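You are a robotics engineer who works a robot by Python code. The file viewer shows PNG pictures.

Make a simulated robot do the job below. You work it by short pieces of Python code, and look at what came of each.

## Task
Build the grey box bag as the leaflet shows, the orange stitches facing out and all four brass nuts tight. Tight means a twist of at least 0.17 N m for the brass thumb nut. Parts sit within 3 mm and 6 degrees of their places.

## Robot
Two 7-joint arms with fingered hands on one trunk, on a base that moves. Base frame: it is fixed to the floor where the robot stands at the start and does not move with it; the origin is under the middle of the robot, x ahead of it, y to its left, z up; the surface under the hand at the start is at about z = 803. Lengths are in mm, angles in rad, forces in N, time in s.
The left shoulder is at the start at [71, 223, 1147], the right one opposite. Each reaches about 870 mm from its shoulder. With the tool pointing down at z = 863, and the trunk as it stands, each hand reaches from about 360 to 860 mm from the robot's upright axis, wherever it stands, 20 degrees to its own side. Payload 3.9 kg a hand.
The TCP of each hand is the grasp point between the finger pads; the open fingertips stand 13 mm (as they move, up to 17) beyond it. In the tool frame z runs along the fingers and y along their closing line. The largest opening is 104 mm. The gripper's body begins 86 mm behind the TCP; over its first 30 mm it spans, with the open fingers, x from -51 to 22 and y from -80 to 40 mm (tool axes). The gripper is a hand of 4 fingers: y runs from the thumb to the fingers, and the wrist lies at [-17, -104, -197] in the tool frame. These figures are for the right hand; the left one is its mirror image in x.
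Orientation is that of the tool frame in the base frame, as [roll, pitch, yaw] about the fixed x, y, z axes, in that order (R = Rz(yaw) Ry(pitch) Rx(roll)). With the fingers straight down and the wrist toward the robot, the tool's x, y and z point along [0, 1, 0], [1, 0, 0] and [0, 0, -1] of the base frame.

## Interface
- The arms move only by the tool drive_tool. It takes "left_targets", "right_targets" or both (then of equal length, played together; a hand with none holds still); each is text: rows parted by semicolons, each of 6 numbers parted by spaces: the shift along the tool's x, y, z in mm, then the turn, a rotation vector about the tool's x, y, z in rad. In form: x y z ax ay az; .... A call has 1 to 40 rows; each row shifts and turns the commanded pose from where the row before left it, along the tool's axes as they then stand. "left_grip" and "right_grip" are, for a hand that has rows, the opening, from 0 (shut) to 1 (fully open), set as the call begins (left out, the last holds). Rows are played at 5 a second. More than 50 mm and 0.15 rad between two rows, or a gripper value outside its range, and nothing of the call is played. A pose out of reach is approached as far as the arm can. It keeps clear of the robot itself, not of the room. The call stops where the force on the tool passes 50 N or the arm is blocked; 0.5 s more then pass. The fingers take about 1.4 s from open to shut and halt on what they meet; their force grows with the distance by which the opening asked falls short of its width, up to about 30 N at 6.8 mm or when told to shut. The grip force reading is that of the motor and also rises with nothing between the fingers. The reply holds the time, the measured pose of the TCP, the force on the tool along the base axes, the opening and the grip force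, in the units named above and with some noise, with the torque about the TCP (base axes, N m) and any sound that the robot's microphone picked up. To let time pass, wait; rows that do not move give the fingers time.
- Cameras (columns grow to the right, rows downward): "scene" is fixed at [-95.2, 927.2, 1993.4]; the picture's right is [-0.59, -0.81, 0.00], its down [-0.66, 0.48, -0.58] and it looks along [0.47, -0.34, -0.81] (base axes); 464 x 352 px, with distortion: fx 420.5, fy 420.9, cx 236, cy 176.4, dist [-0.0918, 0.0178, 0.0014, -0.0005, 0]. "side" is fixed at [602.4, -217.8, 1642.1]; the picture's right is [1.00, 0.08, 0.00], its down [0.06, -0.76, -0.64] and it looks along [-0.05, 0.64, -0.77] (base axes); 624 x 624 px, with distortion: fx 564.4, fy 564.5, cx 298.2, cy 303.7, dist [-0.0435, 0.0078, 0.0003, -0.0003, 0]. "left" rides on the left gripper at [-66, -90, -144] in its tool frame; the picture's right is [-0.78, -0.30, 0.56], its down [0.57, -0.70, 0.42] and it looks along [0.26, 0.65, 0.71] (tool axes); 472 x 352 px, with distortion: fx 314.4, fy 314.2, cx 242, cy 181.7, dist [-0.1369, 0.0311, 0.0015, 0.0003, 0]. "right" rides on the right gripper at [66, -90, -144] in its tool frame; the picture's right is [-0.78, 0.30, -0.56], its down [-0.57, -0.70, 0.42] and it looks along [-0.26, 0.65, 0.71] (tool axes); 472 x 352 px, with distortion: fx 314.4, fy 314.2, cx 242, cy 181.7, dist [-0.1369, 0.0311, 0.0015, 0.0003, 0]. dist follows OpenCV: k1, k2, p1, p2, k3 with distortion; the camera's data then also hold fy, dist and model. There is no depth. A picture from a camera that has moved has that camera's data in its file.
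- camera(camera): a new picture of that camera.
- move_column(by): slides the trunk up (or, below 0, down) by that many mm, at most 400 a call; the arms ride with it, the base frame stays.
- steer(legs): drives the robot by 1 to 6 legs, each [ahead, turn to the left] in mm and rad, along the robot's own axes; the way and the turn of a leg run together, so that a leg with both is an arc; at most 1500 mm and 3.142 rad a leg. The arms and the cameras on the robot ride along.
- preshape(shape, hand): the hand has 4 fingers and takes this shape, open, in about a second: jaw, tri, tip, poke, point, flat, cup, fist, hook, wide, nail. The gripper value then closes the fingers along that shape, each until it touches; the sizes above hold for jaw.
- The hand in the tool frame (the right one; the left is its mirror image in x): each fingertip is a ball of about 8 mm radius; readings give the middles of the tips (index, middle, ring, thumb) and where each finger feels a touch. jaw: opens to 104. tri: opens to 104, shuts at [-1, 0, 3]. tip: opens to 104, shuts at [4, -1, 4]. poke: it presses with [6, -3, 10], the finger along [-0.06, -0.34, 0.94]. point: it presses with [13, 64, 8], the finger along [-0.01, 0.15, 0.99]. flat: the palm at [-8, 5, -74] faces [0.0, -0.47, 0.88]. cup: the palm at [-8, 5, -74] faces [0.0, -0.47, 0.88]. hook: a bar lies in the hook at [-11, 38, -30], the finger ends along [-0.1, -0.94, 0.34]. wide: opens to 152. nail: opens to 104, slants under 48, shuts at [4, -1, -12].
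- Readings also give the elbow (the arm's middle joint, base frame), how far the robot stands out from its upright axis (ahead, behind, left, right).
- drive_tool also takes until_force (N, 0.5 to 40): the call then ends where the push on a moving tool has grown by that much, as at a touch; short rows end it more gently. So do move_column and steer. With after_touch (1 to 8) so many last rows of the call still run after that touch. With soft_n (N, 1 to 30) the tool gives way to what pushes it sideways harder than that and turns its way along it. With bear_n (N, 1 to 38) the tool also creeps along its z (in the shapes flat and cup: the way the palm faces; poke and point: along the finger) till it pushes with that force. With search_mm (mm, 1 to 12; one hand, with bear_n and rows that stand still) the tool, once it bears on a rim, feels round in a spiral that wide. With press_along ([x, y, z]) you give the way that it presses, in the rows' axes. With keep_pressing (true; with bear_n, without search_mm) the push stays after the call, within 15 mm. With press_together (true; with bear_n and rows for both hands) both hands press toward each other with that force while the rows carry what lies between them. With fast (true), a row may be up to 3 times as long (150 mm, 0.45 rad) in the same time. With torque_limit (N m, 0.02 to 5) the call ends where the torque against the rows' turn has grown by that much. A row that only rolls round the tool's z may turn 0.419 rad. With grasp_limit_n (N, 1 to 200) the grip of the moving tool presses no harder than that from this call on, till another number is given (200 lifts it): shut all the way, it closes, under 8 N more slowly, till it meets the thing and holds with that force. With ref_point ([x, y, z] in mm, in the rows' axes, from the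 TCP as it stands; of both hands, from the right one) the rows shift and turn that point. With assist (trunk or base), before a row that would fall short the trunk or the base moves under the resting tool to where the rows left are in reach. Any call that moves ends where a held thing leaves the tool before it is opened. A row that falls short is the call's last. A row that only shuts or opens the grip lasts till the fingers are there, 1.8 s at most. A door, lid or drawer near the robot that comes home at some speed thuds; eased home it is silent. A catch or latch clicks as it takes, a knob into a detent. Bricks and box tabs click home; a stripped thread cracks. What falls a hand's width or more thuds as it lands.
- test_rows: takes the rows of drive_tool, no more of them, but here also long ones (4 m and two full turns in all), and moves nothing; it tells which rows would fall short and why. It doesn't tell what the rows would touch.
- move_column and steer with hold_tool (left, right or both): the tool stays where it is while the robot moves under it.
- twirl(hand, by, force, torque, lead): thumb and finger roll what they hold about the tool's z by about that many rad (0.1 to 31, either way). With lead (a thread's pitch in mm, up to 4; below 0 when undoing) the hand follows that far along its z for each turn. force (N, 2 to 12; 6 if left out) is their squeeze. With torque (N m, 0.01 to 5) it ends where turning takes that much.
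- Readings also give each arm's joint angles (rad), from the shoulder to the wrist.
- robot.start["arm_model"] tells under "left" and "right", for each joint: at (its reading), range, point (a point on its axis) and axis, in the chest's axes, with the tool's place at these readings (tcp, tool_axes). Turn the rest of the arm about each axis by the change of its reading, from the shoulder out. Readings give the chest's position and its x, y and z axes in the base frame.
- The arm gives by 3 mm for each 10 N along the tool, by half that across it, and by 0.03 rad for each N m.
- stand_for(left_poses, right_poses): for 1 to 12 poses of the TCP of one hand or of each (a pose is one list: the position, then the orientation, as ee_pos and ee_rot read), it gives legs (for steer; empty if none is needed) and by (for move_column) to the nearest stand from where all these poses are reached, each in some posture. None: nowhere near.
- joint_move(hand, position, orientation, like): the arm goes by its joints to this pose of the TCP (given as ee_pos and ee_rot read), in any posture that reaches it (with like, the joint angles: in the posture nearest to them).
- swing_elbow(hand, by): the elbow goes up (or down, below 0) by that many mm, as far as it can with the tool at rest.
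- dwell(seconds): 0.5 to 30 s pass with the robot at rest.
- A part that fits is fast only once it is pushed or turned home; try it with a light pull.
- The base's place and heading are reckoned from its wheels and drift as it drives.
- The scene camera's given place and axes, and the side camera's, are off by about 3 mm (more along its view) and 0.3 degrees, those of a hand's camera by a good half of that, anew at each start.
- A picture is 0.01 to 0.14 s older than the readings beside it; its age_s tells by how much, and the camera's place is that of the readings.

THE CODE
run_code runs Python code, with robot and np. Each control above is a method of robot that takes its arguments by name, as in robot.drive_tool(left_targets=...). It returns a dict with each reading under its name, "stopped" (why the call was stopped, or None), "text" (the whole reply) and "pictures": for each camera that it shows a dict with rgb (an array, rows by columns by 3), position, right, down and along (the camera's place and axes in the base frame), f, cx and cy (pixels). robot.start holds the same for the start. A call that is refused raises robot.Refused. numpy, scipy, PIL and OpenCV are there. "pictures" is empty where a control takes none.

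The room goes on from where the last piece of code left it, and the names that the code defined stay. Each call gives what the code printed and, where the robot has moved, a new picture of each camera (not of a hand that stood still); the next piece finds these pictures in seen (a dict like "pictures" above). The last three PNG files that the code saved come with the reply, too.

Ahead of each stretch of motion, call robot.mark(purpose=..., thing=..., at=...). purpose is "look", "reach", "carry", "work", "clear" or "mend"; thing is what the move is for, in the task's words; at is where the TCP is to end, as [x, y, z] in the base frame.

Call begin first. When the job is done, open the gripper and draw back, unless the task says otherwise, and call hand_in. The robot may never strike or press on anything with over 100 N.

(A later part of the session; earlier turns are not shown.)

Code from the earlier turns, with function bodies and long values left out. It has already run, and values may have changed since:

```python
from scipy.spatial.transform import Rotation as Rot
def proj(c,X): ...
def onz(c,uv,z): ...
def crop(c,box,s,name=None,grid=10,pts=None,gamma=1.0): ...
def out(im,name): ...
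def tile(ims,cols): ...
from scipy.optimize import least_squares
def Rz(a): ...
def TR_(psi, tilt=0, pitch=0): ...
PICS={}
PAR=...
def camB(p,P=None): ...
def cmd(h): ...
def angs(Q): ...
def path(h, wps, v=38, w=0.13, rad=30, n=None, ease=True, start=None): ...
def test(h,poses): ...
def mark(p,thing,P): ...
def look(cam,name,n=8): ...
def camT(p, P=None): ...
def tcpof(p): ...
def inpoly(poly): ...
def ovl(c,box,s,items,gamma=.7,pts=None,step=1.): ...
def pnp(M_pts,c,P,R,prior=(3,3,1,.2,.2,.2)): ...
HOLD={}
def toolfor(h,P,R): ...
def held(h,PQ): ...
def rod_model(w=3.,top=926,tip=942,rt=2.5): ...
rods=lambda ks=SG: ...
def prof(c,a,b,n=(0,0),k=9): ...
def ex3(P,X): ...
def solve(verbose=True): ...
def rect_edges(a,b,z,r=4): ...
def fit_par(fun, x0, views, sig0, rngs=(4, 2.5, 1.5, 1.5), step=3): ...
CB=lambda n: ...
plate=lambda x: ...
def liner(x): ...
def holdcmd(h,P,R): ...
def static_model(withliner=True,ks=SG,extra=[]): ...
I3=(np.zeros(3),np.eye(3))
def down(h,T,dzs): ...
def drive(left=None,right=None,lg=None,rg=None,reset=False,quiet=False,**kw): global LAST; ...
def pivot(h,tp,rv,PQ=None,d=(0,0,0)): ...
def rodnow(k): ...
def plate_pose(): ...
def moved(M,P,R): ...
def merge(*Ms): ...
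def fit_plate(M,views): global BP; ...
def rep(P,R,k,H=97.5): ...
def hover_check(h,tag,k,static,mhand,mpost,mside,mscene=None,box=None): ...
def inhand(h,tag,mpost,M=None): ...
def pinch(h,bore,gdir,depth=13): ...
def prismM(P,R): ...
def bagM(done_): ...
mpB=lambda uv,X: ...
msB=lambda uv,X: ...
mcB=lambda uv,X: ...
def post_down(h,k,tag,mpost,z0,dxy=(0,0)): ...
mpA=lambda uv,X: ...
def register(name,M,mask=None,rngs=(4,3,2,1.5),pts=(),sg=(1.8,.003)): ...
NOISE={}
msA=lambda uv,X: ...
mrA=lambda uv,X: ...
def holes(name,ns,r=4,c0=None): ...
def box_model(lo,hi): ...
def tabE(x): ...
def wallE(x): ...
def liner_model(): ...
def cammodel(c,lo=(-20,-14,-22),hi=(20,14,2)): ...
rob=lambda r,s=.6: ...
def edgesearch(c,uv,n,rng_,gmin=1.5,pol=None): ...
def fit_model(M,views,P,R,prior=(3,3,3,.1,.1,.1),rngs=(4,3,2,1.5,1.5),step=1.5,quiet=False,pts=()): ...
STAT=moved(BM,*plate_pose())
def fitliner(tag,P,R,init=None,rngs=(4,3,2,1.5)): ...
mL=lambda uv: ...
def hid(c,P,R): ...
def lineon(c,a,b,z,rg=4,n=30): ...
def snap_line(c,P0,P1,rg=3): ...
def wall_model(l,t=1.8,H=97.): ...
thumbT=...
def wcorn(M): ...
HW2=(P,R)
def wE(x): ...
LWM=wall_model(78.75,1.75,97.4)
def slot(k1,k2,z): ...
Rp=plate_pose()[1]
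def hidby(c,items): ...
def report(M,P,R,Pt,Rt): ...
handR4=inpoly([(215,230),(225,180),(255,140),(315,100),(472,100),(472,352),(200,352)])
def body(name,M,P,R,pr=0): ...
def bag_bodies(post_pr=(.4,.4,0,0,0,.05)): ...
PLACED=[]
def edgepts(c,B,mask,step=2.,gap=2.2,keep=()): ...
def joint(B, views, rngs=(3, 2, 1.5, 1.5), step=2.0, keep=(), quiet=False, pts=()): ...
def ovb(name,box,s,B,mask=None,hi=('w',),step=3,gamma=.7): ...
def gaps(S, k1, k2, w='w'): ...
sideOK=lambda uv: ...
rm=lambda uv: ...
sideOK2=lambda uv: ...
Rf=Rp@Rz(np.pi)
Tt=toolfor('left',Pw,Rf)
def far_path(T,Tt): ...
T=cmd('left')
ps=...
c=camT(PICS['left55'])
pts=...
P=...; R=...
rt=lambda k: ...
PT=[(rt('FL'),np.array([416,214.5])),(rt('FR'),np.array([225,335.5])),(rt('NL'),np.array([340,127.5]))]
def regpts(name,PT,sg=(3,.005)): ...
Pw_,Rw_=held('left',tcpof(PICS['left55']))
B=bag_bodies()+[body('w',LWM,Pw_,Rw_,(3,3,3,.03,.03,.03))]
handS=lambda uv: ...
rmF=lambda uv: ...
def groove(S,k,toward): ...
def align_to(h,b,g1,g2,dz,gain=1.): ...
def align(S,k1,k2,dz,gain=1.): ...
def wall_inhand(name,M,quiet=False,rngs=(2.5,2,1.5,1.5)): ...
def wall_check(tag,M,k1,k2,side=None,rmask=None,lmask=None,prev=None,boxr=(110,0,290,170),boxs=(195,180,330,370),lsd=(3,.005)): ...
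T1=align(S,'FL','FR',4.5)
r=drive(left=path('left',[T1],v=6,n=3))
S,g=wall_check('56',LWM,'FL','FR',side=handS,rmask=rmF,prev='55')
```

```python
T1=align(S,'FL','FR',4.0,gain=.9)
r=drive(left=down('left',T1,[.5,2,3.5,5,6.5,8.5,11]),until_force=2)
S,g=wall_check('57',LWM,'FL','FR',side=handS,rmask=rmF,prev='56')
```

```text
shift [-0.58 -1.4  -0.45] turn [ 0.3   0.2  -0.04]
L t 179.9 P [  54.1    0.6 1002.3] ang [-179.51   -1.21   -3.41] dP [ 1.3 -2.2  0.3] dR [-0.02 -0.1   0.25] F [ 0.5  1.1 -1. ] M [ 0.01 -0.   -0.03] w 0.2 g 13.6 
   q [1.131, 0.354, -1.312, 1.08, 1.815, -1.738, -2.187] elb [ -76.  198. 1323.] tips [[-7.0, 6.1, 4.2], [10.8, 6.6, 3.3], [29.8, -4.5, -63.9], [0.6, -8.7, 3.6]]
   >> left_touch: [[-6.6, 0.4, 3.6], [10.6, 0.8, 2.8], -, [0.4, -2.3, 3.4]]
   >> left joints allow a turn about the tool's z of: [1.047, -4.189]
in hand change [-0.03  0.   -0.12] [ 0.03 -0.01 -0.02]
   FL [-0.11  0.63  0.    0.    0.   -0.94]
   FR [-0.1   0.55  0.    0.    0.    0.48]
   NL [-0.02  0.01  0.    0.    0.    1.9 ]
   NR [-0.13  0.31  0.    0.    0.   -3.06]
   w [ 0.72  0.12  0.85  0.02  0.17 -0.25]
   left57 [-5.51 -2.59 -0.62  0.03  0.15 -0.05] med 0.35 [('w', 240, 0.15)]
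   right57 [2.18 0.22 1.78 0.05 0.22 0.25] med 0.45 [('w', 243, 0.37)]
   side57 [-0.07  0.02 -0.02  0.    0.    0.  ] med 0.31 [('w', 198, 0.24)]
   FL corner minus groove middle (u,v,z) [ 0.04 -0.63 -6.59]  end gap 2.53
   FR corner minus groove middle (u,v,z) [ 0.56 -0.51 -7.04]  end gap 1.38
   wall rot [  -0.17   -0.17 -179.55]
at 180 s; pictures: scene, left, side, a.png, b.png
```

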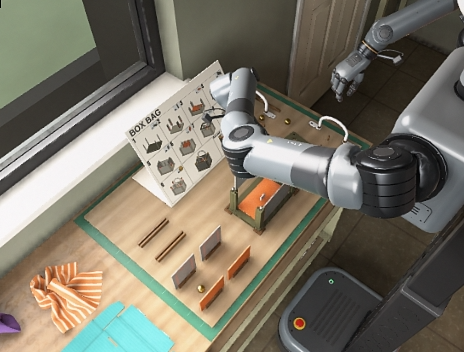

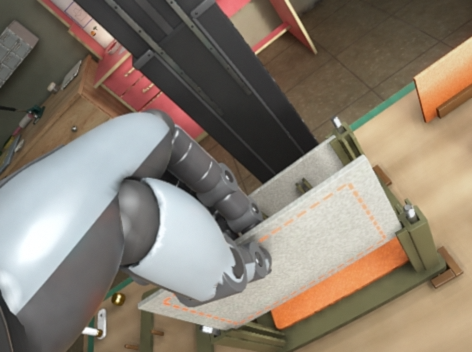

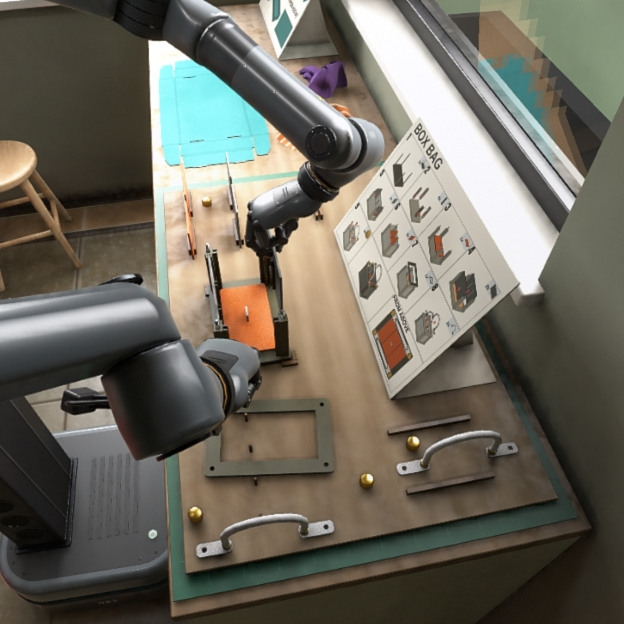

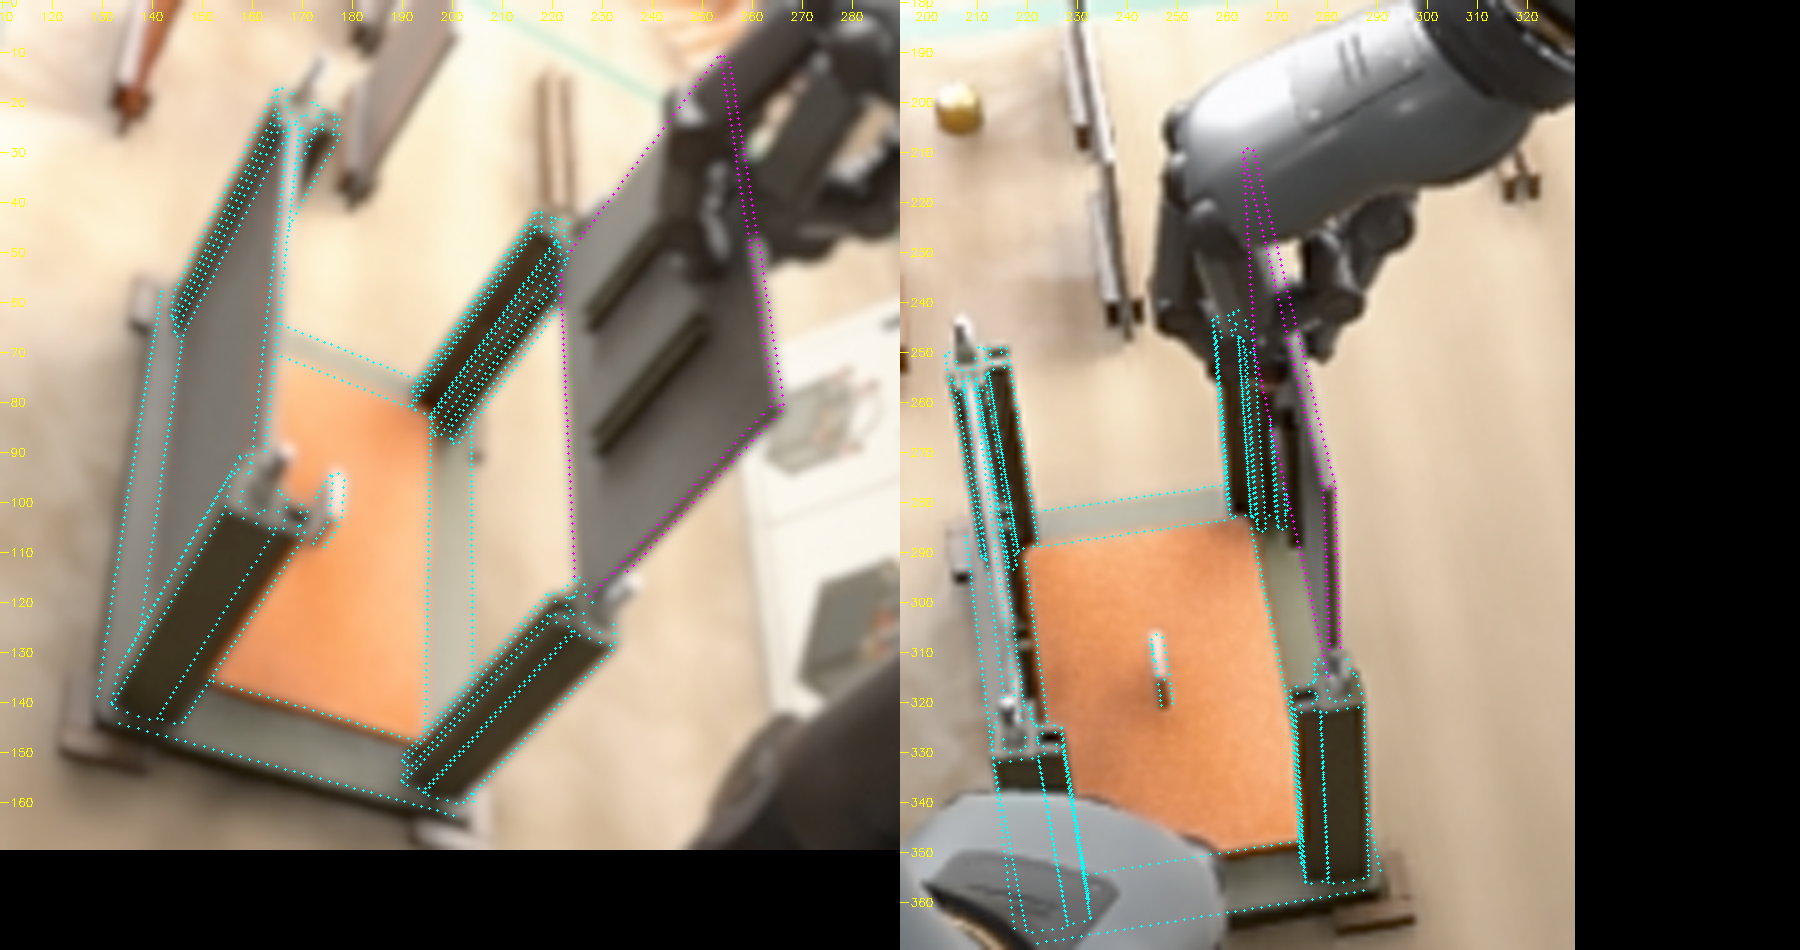

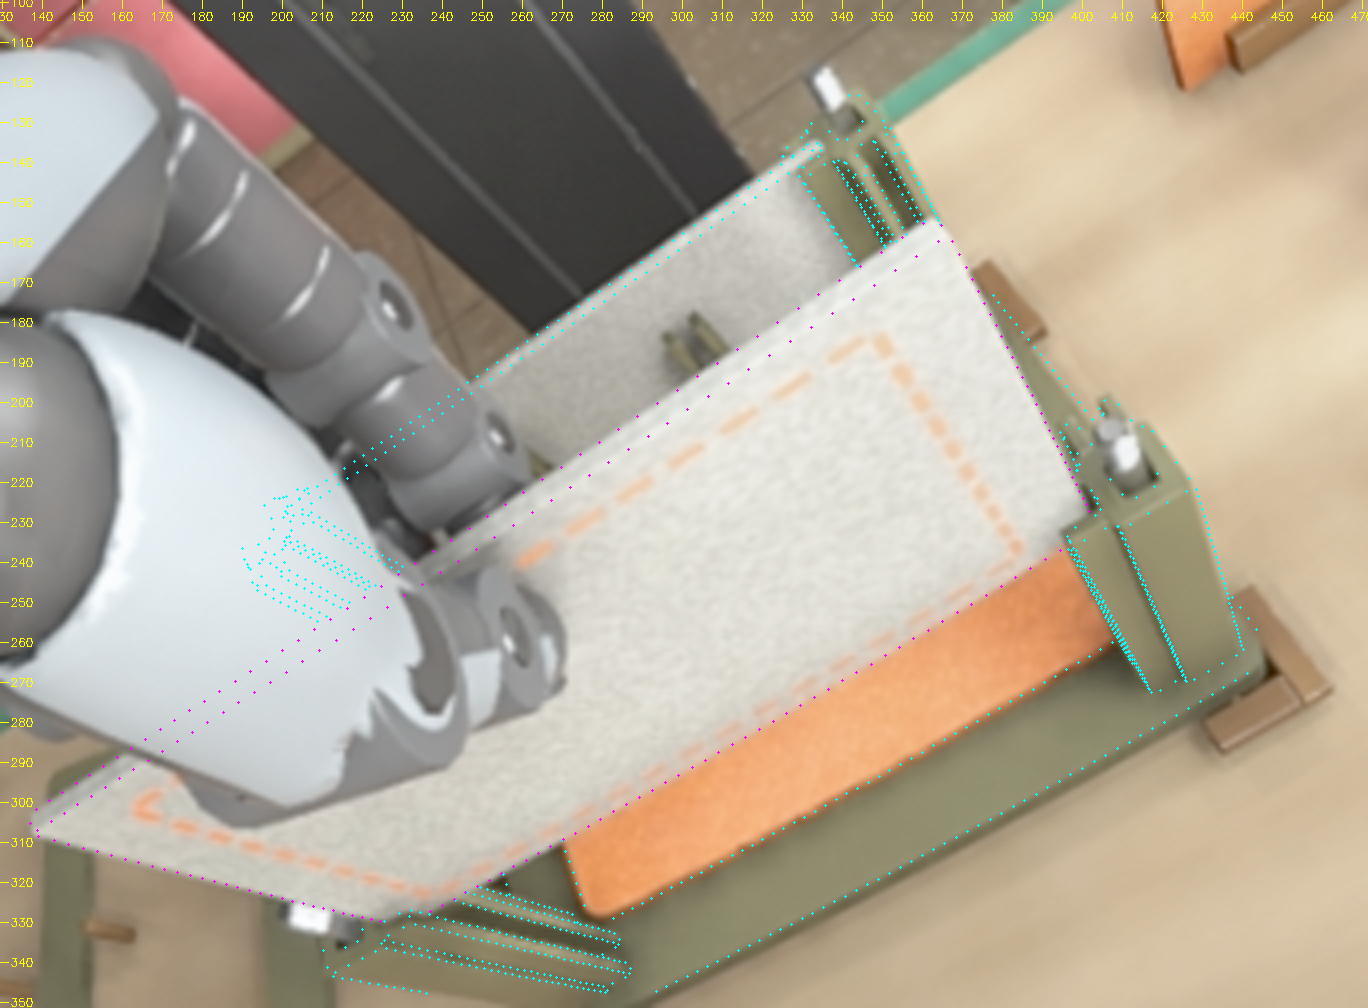

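```python
T=cmd('left');T1=(T[0]+[-.3,.3,0],T[1])
ps=down('left',T1,[5,15,30,45,60,73,82,87,90,92,94,96]);test('left',ps)
r=drive(left=ps,until_force=4)
for cam in('left','right','side'):look(cam,cam+'58',6)
for cam in('left','right'):PAR['n:'+cam+'58']=PAR['n:'+cam+'57'].copy()
print(held('left',tcpof(PICS['left58']))[0])
B=bag_bodies()+[body('w',LWM,slot('FL','FR',924.4),Rf)]
out(tile([ovb('right58',(110,0,290,170),5,B),ovb('side58',(195,180,330,370),5,B)],2),'a.png');out(crop(CB('left58'),(90,40,472,352),4,gamma=.8),'b.png')
```

```text
left hand would fall short: row 11 (row 11: the arm is stretched; short by 4.0 mm and 0.0 rad; the last pose is in reach with the trunk moved by -150.0 mm; with assist the robot looks for a place from which the rows are in reach)
left fingertips at the last pose, as now bent (base frame): [[490.0, 440.0, 903.0], [494.0, 422.0, 904.0], [514.0, 407.0, 969.0], [507.0, 437.0, 903.0]]
L t 184.2 P [ 52.6   1.8 912.4] ang [-179.62   -1.21   -3.41] dP [ 0.  -1.2  6.4] dR [-0.02 -0.1   0.14] F [0.5 0.6 1.3] M [ 0.02  0.01 -0.03] w 0.2 g 14.0 
   q [1.07, -0.073, -1.23, 0.325, 1.569, -1.7, -2.562] elb [-113.   85. 1284.] tips [[-7.0, 6.1, 4.2], [10.8, 6.6, 3.3], [29.8, -4.5, -63.9], [0.6, -8.7, 3.6]]
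   >> left_touch: [[-6.8, 0.8, 3.6], [11.3, 1.3, 2.7], -, [-0.2, -3.0, 3.4]]
   >> left hand out of reach, approached as far as the arm can: row 11 (row 11: the arm is stretched; short by 4.0 mm and 0.0 rad)
   >> left joints allow a turn about the tool's z of: [0.0, -0.175]
[ 50.27   1.4  924.93]
at 184 s; pictures: scene, left, side, a.png, b.png
```

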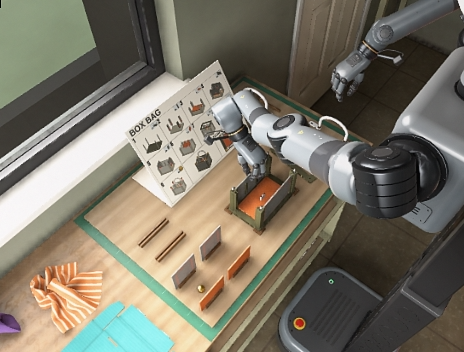

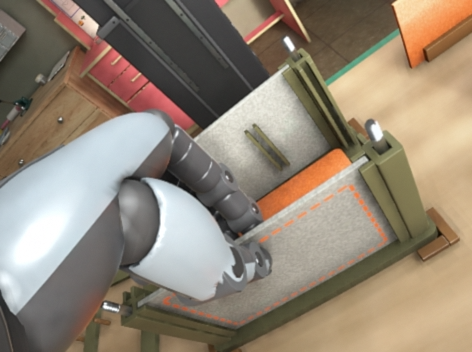

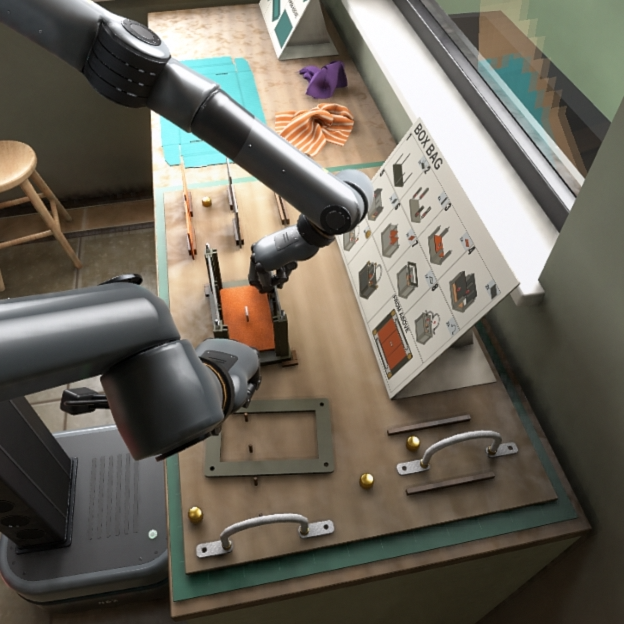

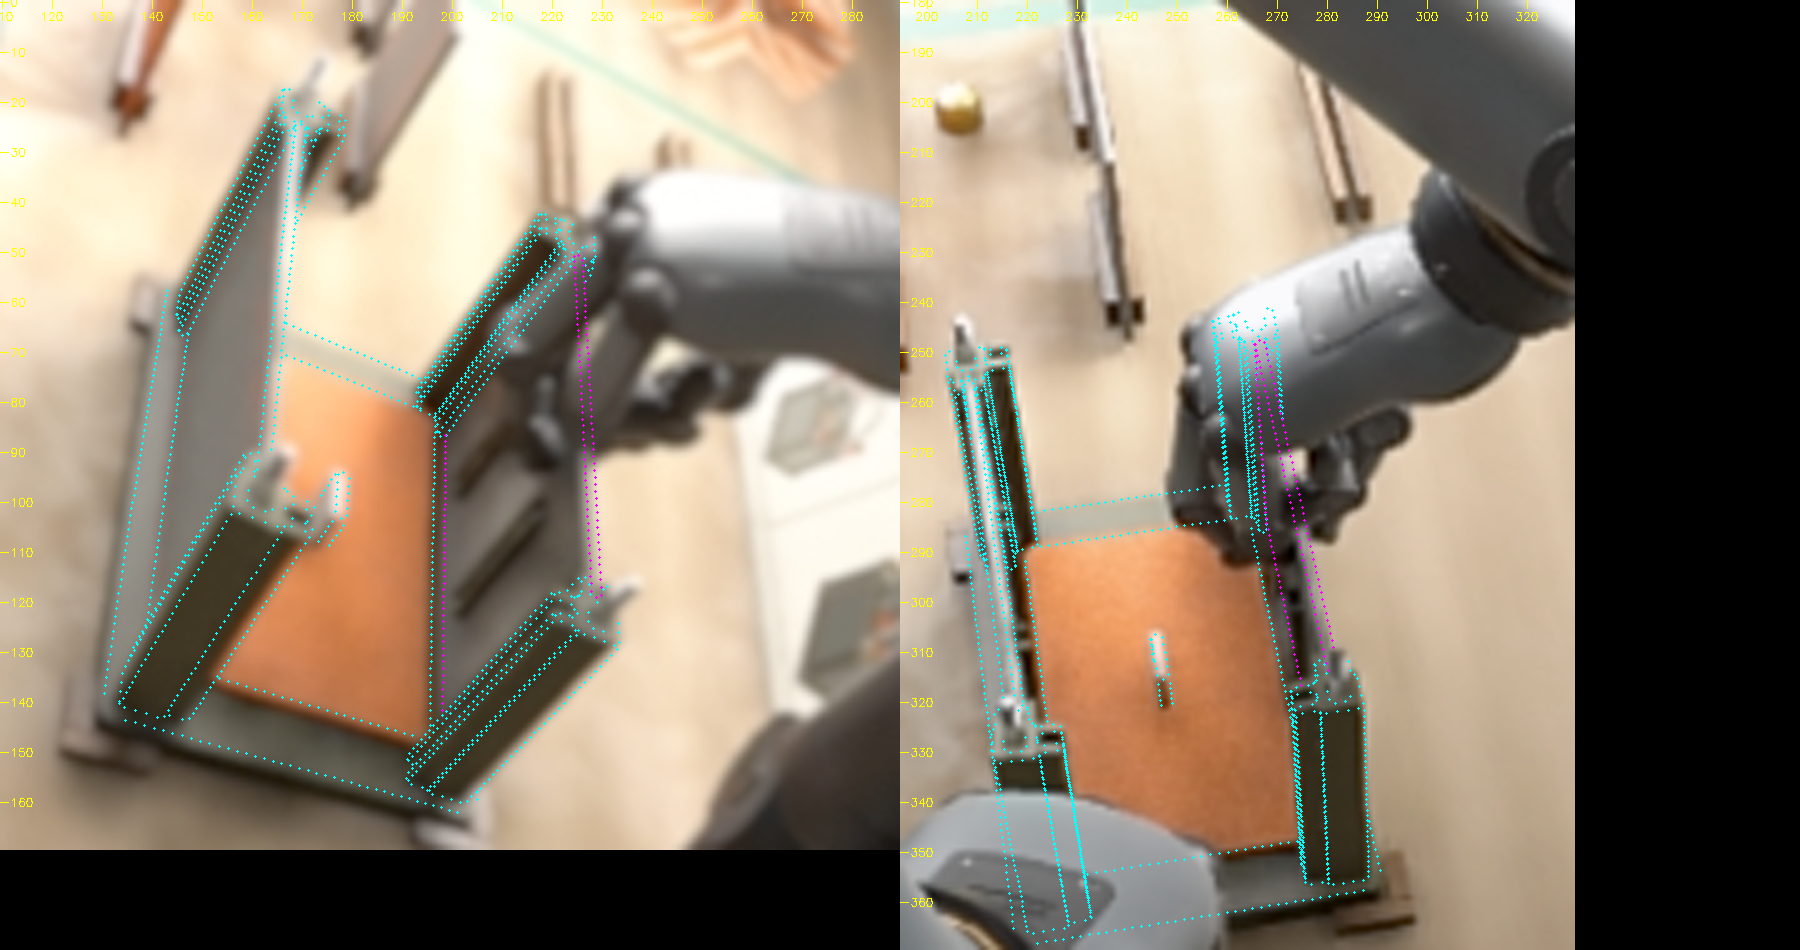

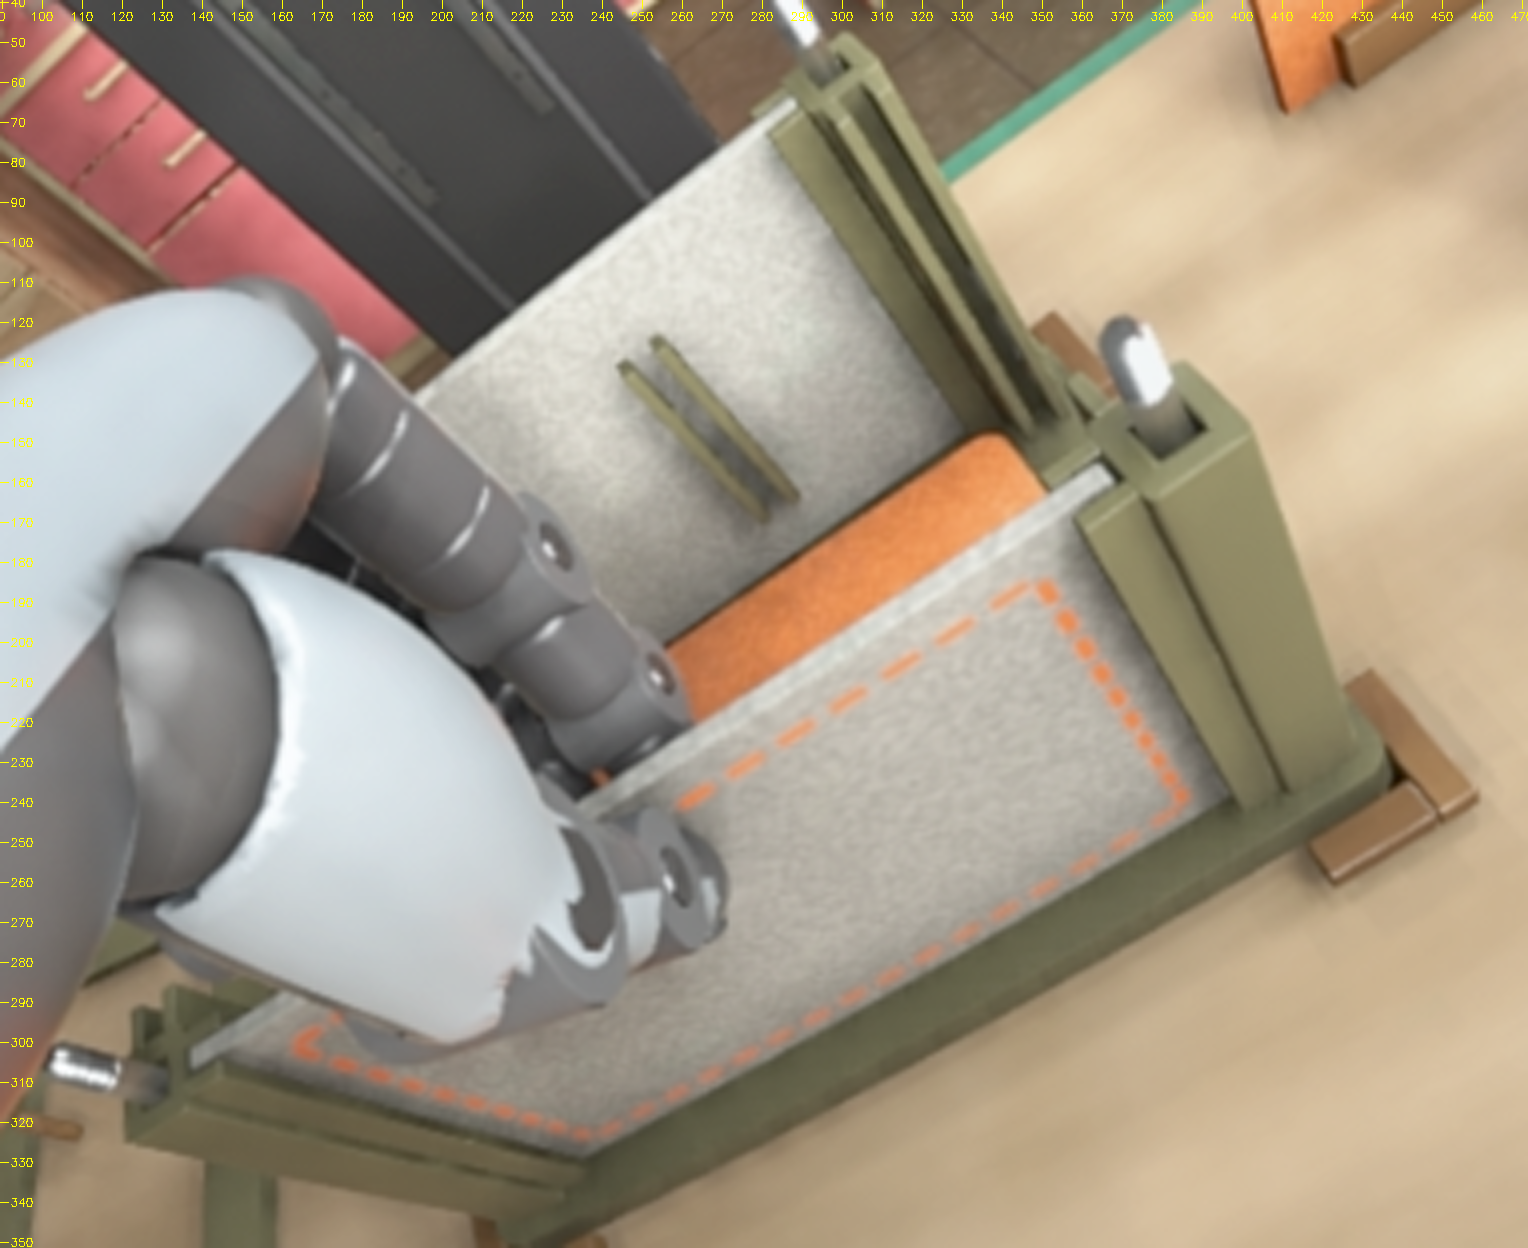

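```python
PLACED.append(body('wF',LWM,slot('FL','FR',924.4),Rf))
SWM=wall_model(44.7,1.75,97.4);PS1=np.array([9.8,244.5,913.]);PS2=np.array([9.3,359.7,913.])
T=cmd('left')
mark('clear','long grey wall',T[0]+[0,0,70])
r=drive(left=[T],lg=.26)
Th=(np.array([11,245.5,945.]),TR_(180))
ps=path('left',[(T[0]+[0,0,80],T[1]),(np.r_[Th[0][:2]+[3,-15],985],Th[1]),Th],v=42,rad=[20,30,15]);test('left',ps)
for p in ps:print(p[0].round(0),end=' ')
mark('reach','short grey wall',Th[0]-[0,0,44])
r=drive(left=ps)
for cam in('left','side'):look(cam,cam+'59',6)
print(tcpof(PICS['left59'])[0])
B=[body('w',SWM,PS1,np.eye(3)),body('w2',SWM,PS2,np.eye(3))]
out(tile([ovb('left59',(150,60,472,352),3,B),ovb('side59',(200,130,290,260),7,B)],2),'a.png')
```

```text
L t 185.7 P [ 52.7   2.7 911.4] ang [-179.62   -1.21   -3.41] dP [ 0.2 -0.3  5.4] dR [-0.02 -0.1   0.14] F [-0.5 -0.4  0.1] M [ 0.01 -0.01  0.  ] w 25.6 g 0.1 
   q [1.068, -0.072, -1.232, 0.326, 1.569, -1.698, -2.56] elb [-113.   85. 1284.] tips [[-9.0, 22.5, 4.0], [11.7, 20.6, 4.2], [30.4, -7.9, -55.7], [0.6, -21.9, 3.5]]
   >> left_mean force: [-0.03, 0.01, 0.78]
   >> right_mean force: [-0.18, -0.08, 0.06]
   >> left joints allow a turn about the tool's z of: [0.0, -0.175]
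every row is in reach
left fingertips at the last pose, as now bent (base frame): [[367.0, 661.0, 947.0], [374.0, 642.0, 947.0], [406.0, 631.0, 1006.0], [412.0, 664.0, 948.0]]
[ 53.   3. 921.] [ 53.   3. 951.] [ 51.  10. 983.] [ 45.  46. 986.] [ 39.  85. 986.] [ 32. 123. 985.] [ 26. 162. 985.] [ 19. 200. 985.] [ 14. 231. 977.] [ 12. 241. 956.] [ 11. 246. 945.] L t 188.4 P [ 10.8 246.  946.2] ang [179.91   0.     0.15] dP [-0.2  0.5  1.2] dR [-0.   -0.15 -0.09] F [-0.4  0.4  0.1] M [0.01 0.03 0.  ] w 26.3 g 0.1 
   q [0.778, 0.932, -1.215, 1.487, 1.613, -1.656, -2.461] elb [-162.  370. 1311.] tips [[-9.0, 22.5, 4.0], [11.7, 20.6, 4.2], [29.9, -7.1, -54.0], [0.6, -21.9, 3.5]]
   >> left joints allow a turn about the tool's z of: [1.047, -2.094]
[ 10.32 244.91 946.66]
at 188 s; pictures: scene, left, side, a.png
```

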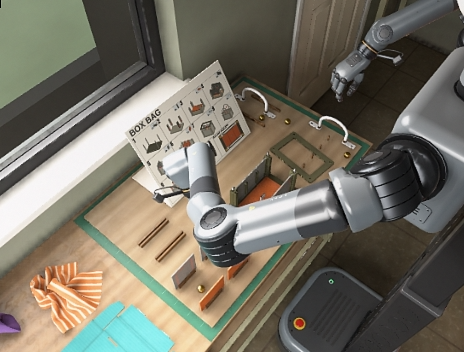

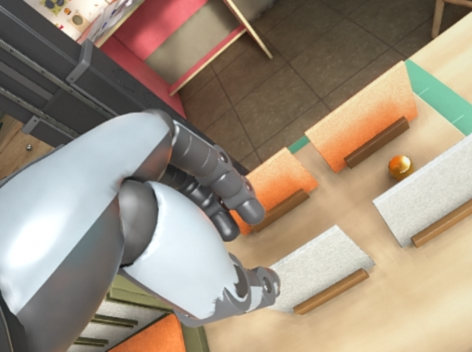

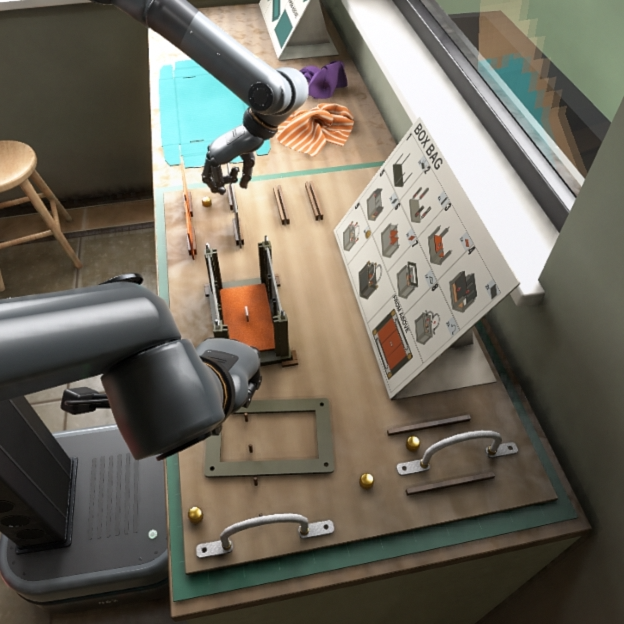

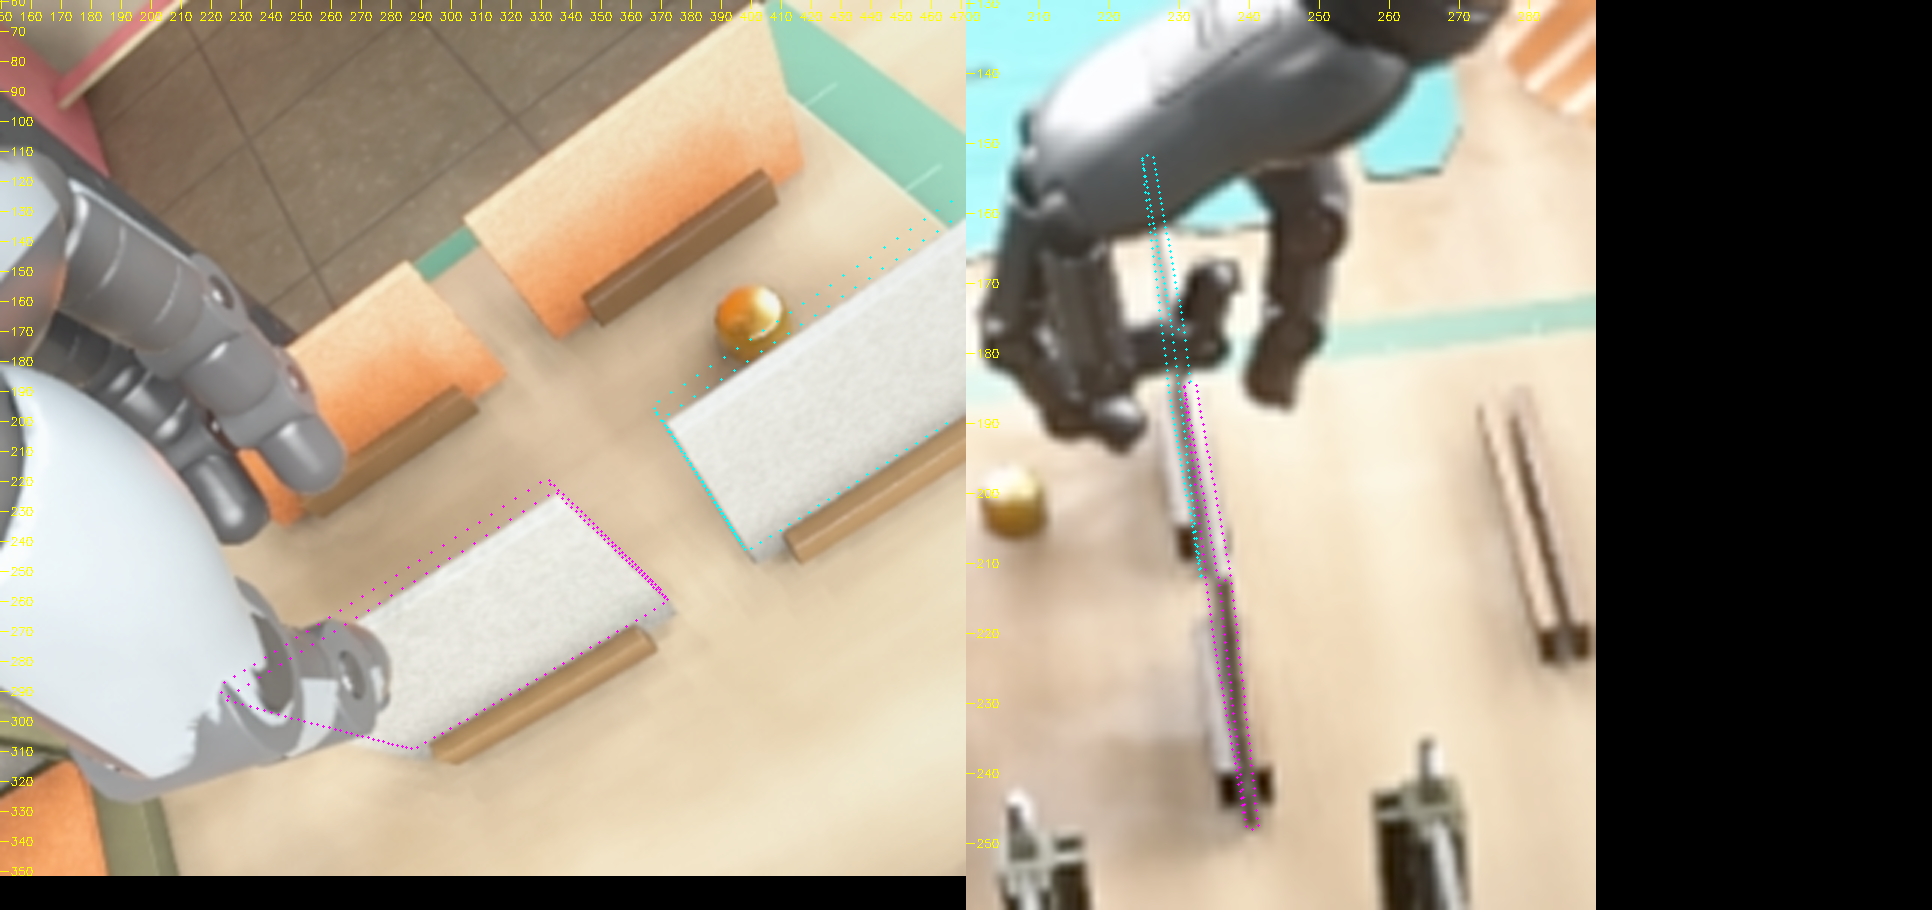

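```python
openT=inpoly([(0,150),(150,100),(225,150),(268,215),(250,245),(282,268),(282,302),(195,330),(160,315),(110,280),(0,352)])
regpts('left59',[(PS1+[-1.75,44.7,0],np.array([334,223.])),(PS1+[1.75,44.7,-97.3],np.array([375,263.5])),(PS1+[1.75,-44.7,-97.3],np.array([290,312.])),(PS2+[-1.75,-44.7,0],np.array([371.5,200.5])),(PS2+[1.75,-44.7,-97.3],np.array([402,247.]))],sg=(4,.004))
B=[body('w',SWM,PS1,np.eye(3),(1,1,.3,.001,.01,.005)),body('w2',SWM,PS2,np.eye(3),(1,1,.3,.001,.01,.005))]
S=joint(B,[('left59',lambda uv:~openT(uv),1,(4,.004)),('side59',lambda uv:uv[:,1]>190,1,(.3,.0003))],keep=('w','w2'),rngs=(2,1.5,1.5))
Pt,Qt=tcpof(PICS['left59']);print(Pt,(S['w']['P']-Pt)@Qt,S['w']['P'],S['w2']['P'])
c=CB('left59')
def dE(x):
    l,H,u1,v1,u2,v2=x;E=[];t=1.5
    for u,v in((u1,v1),(u2,v2)):E+=[((u-t,v-l+2,815.7+H),(u-t,v+l-2,815.7+H)),((u+t,v+l,818),(u+t,v+l,813+H)),((u+t,v-l,818),(u+t,v-l,813+H)),((u+t,v+l-1,815.7),(u+t,v+l-10,815.7)),((u+t,v-l+1,815.7),(u+t,v-l+10,815.7))]
    return [(np.array(a),np.array(b)) for a,b in E]
for uv in[(335,172.5),(417,114),(317.5,184.5),(243,235)]:print(onz(c,np.array(uv,float),815.7))
x=fit_par(dE,[49,71.5,-91,235,-91,354],[(c,lambda uv,X:~openT(uv))],[2,3,3,3,3,3]);print(x)
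out(ovl(c,(220,50,472,320),5,[(dict(B=[],E=dE(x)),*I3),(SWM,S['w']['P'],S['w']['R']),(SWM,S['w2']['P'],S['w2']['R'])],step=3),'a.png')
```

```text
regpts [-3.25 -0.09  1.17 -0.17  0.04  0.27] [ 1.22  0.69  0.23 -0.07 -0.3   0.38 -0.82 -0.79 -0.51 -0.12]
   w [ 0.18 -0.07  0.04 -0.    0.5   0.03]
   w2 [ 0.81  0.15 -0.03  0.01  0.93 -0.12]
   left59 [-4.8  -1.29  0.91 -0.01 -0.33 -0.03] med 0.23 [('w', 202, 0.32), ('w2', 186, 0.17)]
   side59 [-0.06 -0.02 -0.01 -0.    0.    0.  ] med 0.33 [('w', 240, 0.28), ('w2', 60, 0.38)]
[  6.11 244.76 947.19] [ 0.21 -3.66 34.18] [  9.98 244.43 913.04] [ 10.11 359.85 912.97]
[-87.26 304.75 815.7 ]
[-87.8  402.77 815.7 ]
[-87.44 283.12 815.7 ]
[-88.14 183.7  815.7 ]
   left59 [-0.03, -0.01, None, 0.04, None, -0.01, -0.02, 0.0, 0.3, 0.23]
[ 49.07  74.65 -88.26 235.8  -88.03 354.03]
at 188 s; pictures: a.png
```

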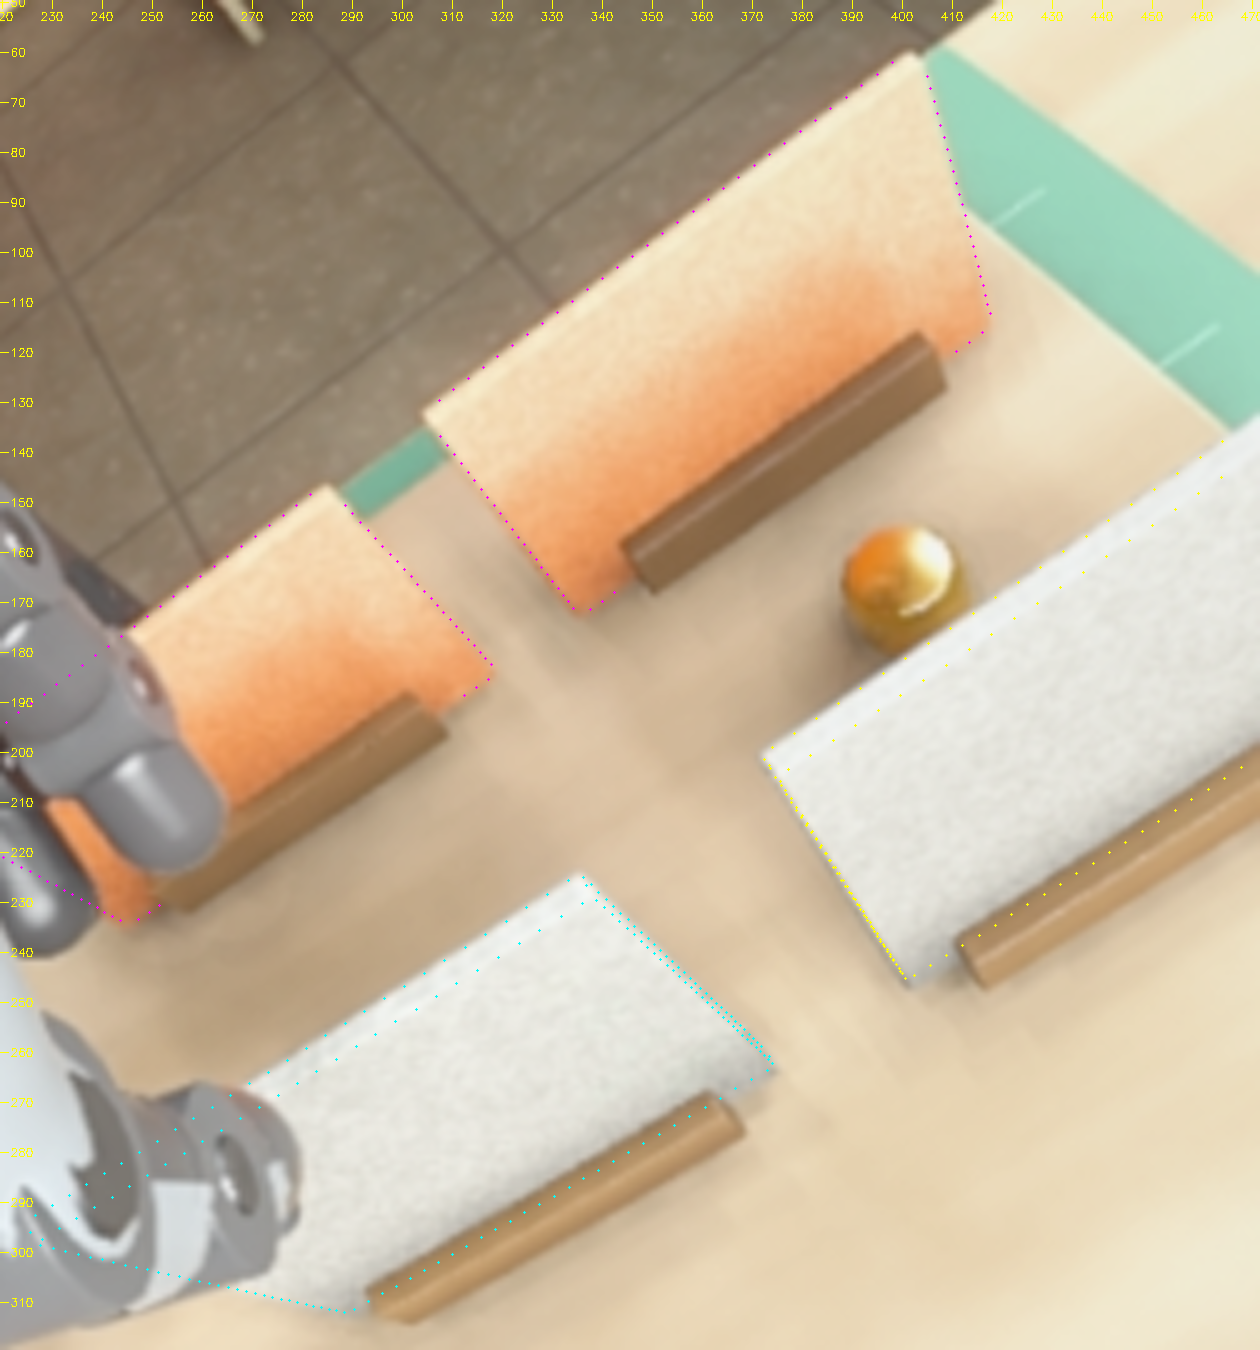

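```python
T=cmd('left');Tg=(T[0]+[1.4,-.4,-46],T[1])
r=drive(left=path('left',[Tg],v=16,n=5),quiet=True)
r=drive(left=[Tg],lg=0,grasp_limit_n=14)
assert r['left_grasp_force']>10
HOLD['left']=(np.array([.6,-2.3,-12.]),TR_(0).T@Rot.from_rotvec(np.radians([0,2.3,.8])).as_matrix())
Rr_=Rp@Rz(-np.pi/2);Pw=slot('NR','FR',924.5+97.4+11);Tt=toolfor('left',Pw,Rr_);Tt=(Tt[0]+[2,0,0],Tt[1]);print(Tt[0],angs(Tt[1]))
T=cmd('left');s0=(T[0]+[0,0,6],T[1])
ps=[s0]+path('left',[(T[0]+[0,0,36],T[1]),(np.array([10,225,1040.]),TR_(-170)),(np.r_[Tt[0][:2]+[0,20],1043],Tt[1]),Tt],v=40,w=.14,rad=[10,30,15,10],start=s0)
for p in ps:print(p[0].round(0),angs(p[1])[0].round(0),end='; ')
test('left',ps+down('left',Tt,[40,80,112]))
SW_PATH=ps
```

```text
L t 191.7 P [ 11.2 244.9 904.4] ang [179.91   0.     0.15] dP [-1.2 -0.2  5.4] dR [-0.   -0.15 -0.09] F [-0.4  0.   0.1] M [0.02 0.   0.  ] w 0.0 g 14.3 
   q [0.756, 0.831, -1.244, 1.333, 1.564, -1.609, -2.524] elb [-154.  349. 1290.] tips [[-6.4, 6.5, 3.5], [11.2, 6.3, 2.9], [29.3, -6.5, -60.2], [1.2, -9.2, 3.7]]
   >> left_mean force: [0.0, -0.04, 0.0]
   >> left_touch: [[-7.5, 1.3, 4.3], [11.0, 0.7, 3.1], -, [0.8, -2.5, 3.3]]
   >> right_mean force: [0.11, 0.05, -0.06]
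   >> left joints allow a turn about the tool's z of: [1.047, -2.094]
[   0.44  -89.29 1021.  ] [-90.58   0.02  -2.3 ]
[ 12. 245. 905.] 180.0; [ 12. 245. 920.] 180.0; [ 12. 242. 951.] -178.0; [ 11. 234. 990.] -175.0; [  10.  225. 1027.] -171.0; [   9.  203. 1040.] -164.0; [   8.  173. 1041.] -156.0; [   7.  143. 1041.] -148.0; [   6.  114. 1041.] -140.0; [   5.   84. 1041.] -132.0; [   4.   54. 1042.] -124.0; [   3.   24. 1042.] -116.0; [   3.   -6. 1042.] -108.0; [   2.  -35. 1043.] -100.0; [   1.  -63. 1042.] -92.0; [   0.  -81. 1030.] -91.0; [   0.  -89. 1021.] -91.0; every row is in reach
left fingertips at the last pose, as now bent (base frame): [[465.0, 325.0, 911.0], [483.0, 329.0, 912.0], [497.0, 349.0, 974.0], [469.0, 341.0, 911.0]]
at 192 s; pictures: scene, left, side
```

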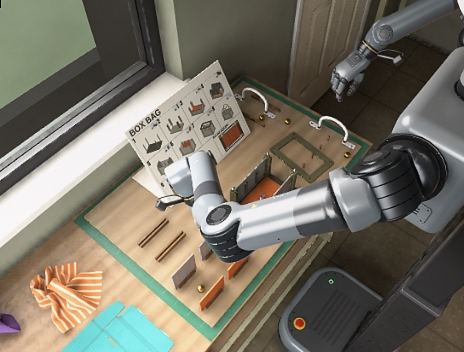

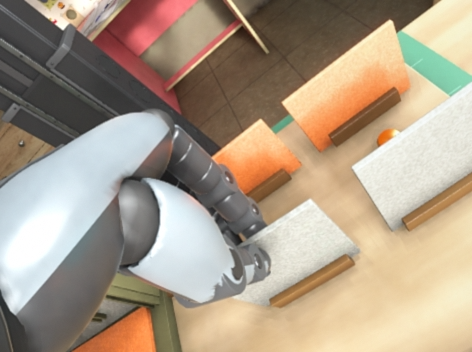

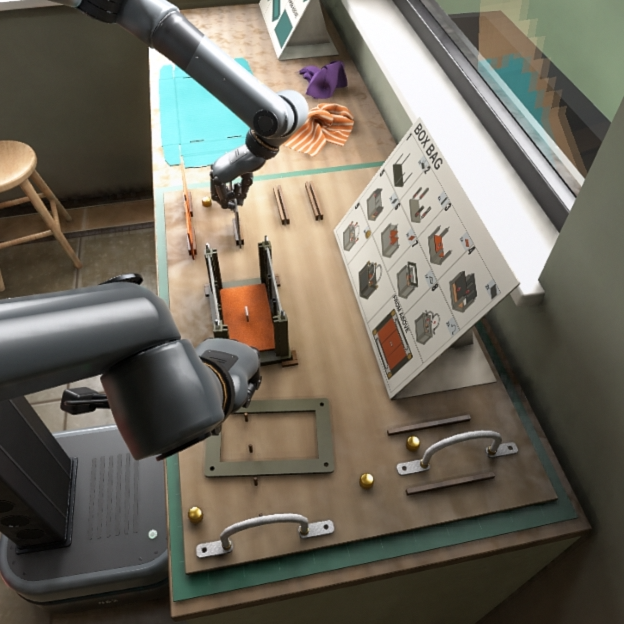

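```python
look('left','left60',4);c=camT(PICS['left60'])
P,R=fit_model(SWM,[(c,lambda uv,X:~thumbT(uv)&(X[:,2]>-80),True,1)],np.array([.3,-3,-8.]),TR_(0).T,prior=(1.5,1.5,1.5,.02,.02,.02),rngs=(4,3,2,1.5));print(P,np.degrees(Rot.from_matrix(TR_(0)@R).as_rotvec()))
HOLD['left']=(np.array([P[0],-2.5,P[2]]),HOLD['left'][1])
Tt=toolfor('left',Pw,Rr_);Tt=(Tt[0]+[2,0,0],Tt[1])
ps=[s0]+path('left',[(T[0]+[0,0,36],T[1]),(np.array([10,225,1044.]),TR_(-170)),(np.r_[Tt[0][:2]+[0,20],1047],Tt[1]),Tt],v=40,w=.14,rad=[10,30,15,10],start=s0)
mark('carry','short grey wall',Tt[0]-[0,0,108])
r=drive(left=ps)
for cam in('left','right','side'):look(cam,cam+'61',6)
P,R=wall_inhand('left61',SWM,rngs=(4,3,2,1.5));HOLD['left']=(P,R)
Pw_,Rw_=held('left',tcpof(PICS['left61']));B=bag_bodies()+[body('w',SWM,Pw_,Rw_,(3,3,3,.03,.03,.03))];print(Pw_)
out(tile([ovb('right61',(110,0,290,170),5,B),ovb('side61',(195,200,330,390),5,B)],2),'a.png');out(ovb('left61',(130,60,472,352),4,B),'b.png')
```

```text
fit dx [-0.51  0.15  0.7 ] drot [-0.85  0.86  0.7 ] med [0.13] sd [0.24 0.64 1.19 0.76 0.28 0.61]
[-0.21 -2.85 -7.3 ] [ 0.86 -0.85 -0.7 ]
L t 195.8 P [  -1.4  -88.5 1031.6] ang [-90.78   0.17  -2.21] dP [-2.7  0.8  5.9] dR [ 0.09 -0.16 -0.19] F [-0.4  0.1 -0.7] M [-0.02 -0.    0.01] w 0.0 g 14.5 
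   q [0.747, 0.733, -1.182, 1.957, 1.175, -0.852, -0.36] elb [-149.  329. 1278.] tips [[-6.4, 6.5, 3.5], [11.2, 6.3, 2.9], [30.1, -4.3, -64.5], [-0.4, -9.5, 4.0]]
   >> left_touch: [[-6.9, 0.2, 3.7], [10.7, 1.0, 2.9], -, [-0.1, -3.4, 3.3]]
   >> left joints allow a turn about the tool's z of: [3.142, -2.269]
fit dx [0.96 0.8  0.93] drot [0.77 0.21 2.18] med [0.14] sd [0.17 0.37 0.64 0.17 0.16 0.22]
[   0.05  -87.81 1038.51]
at 196 s; pictures: scene, left, side, a.png, b.png
```

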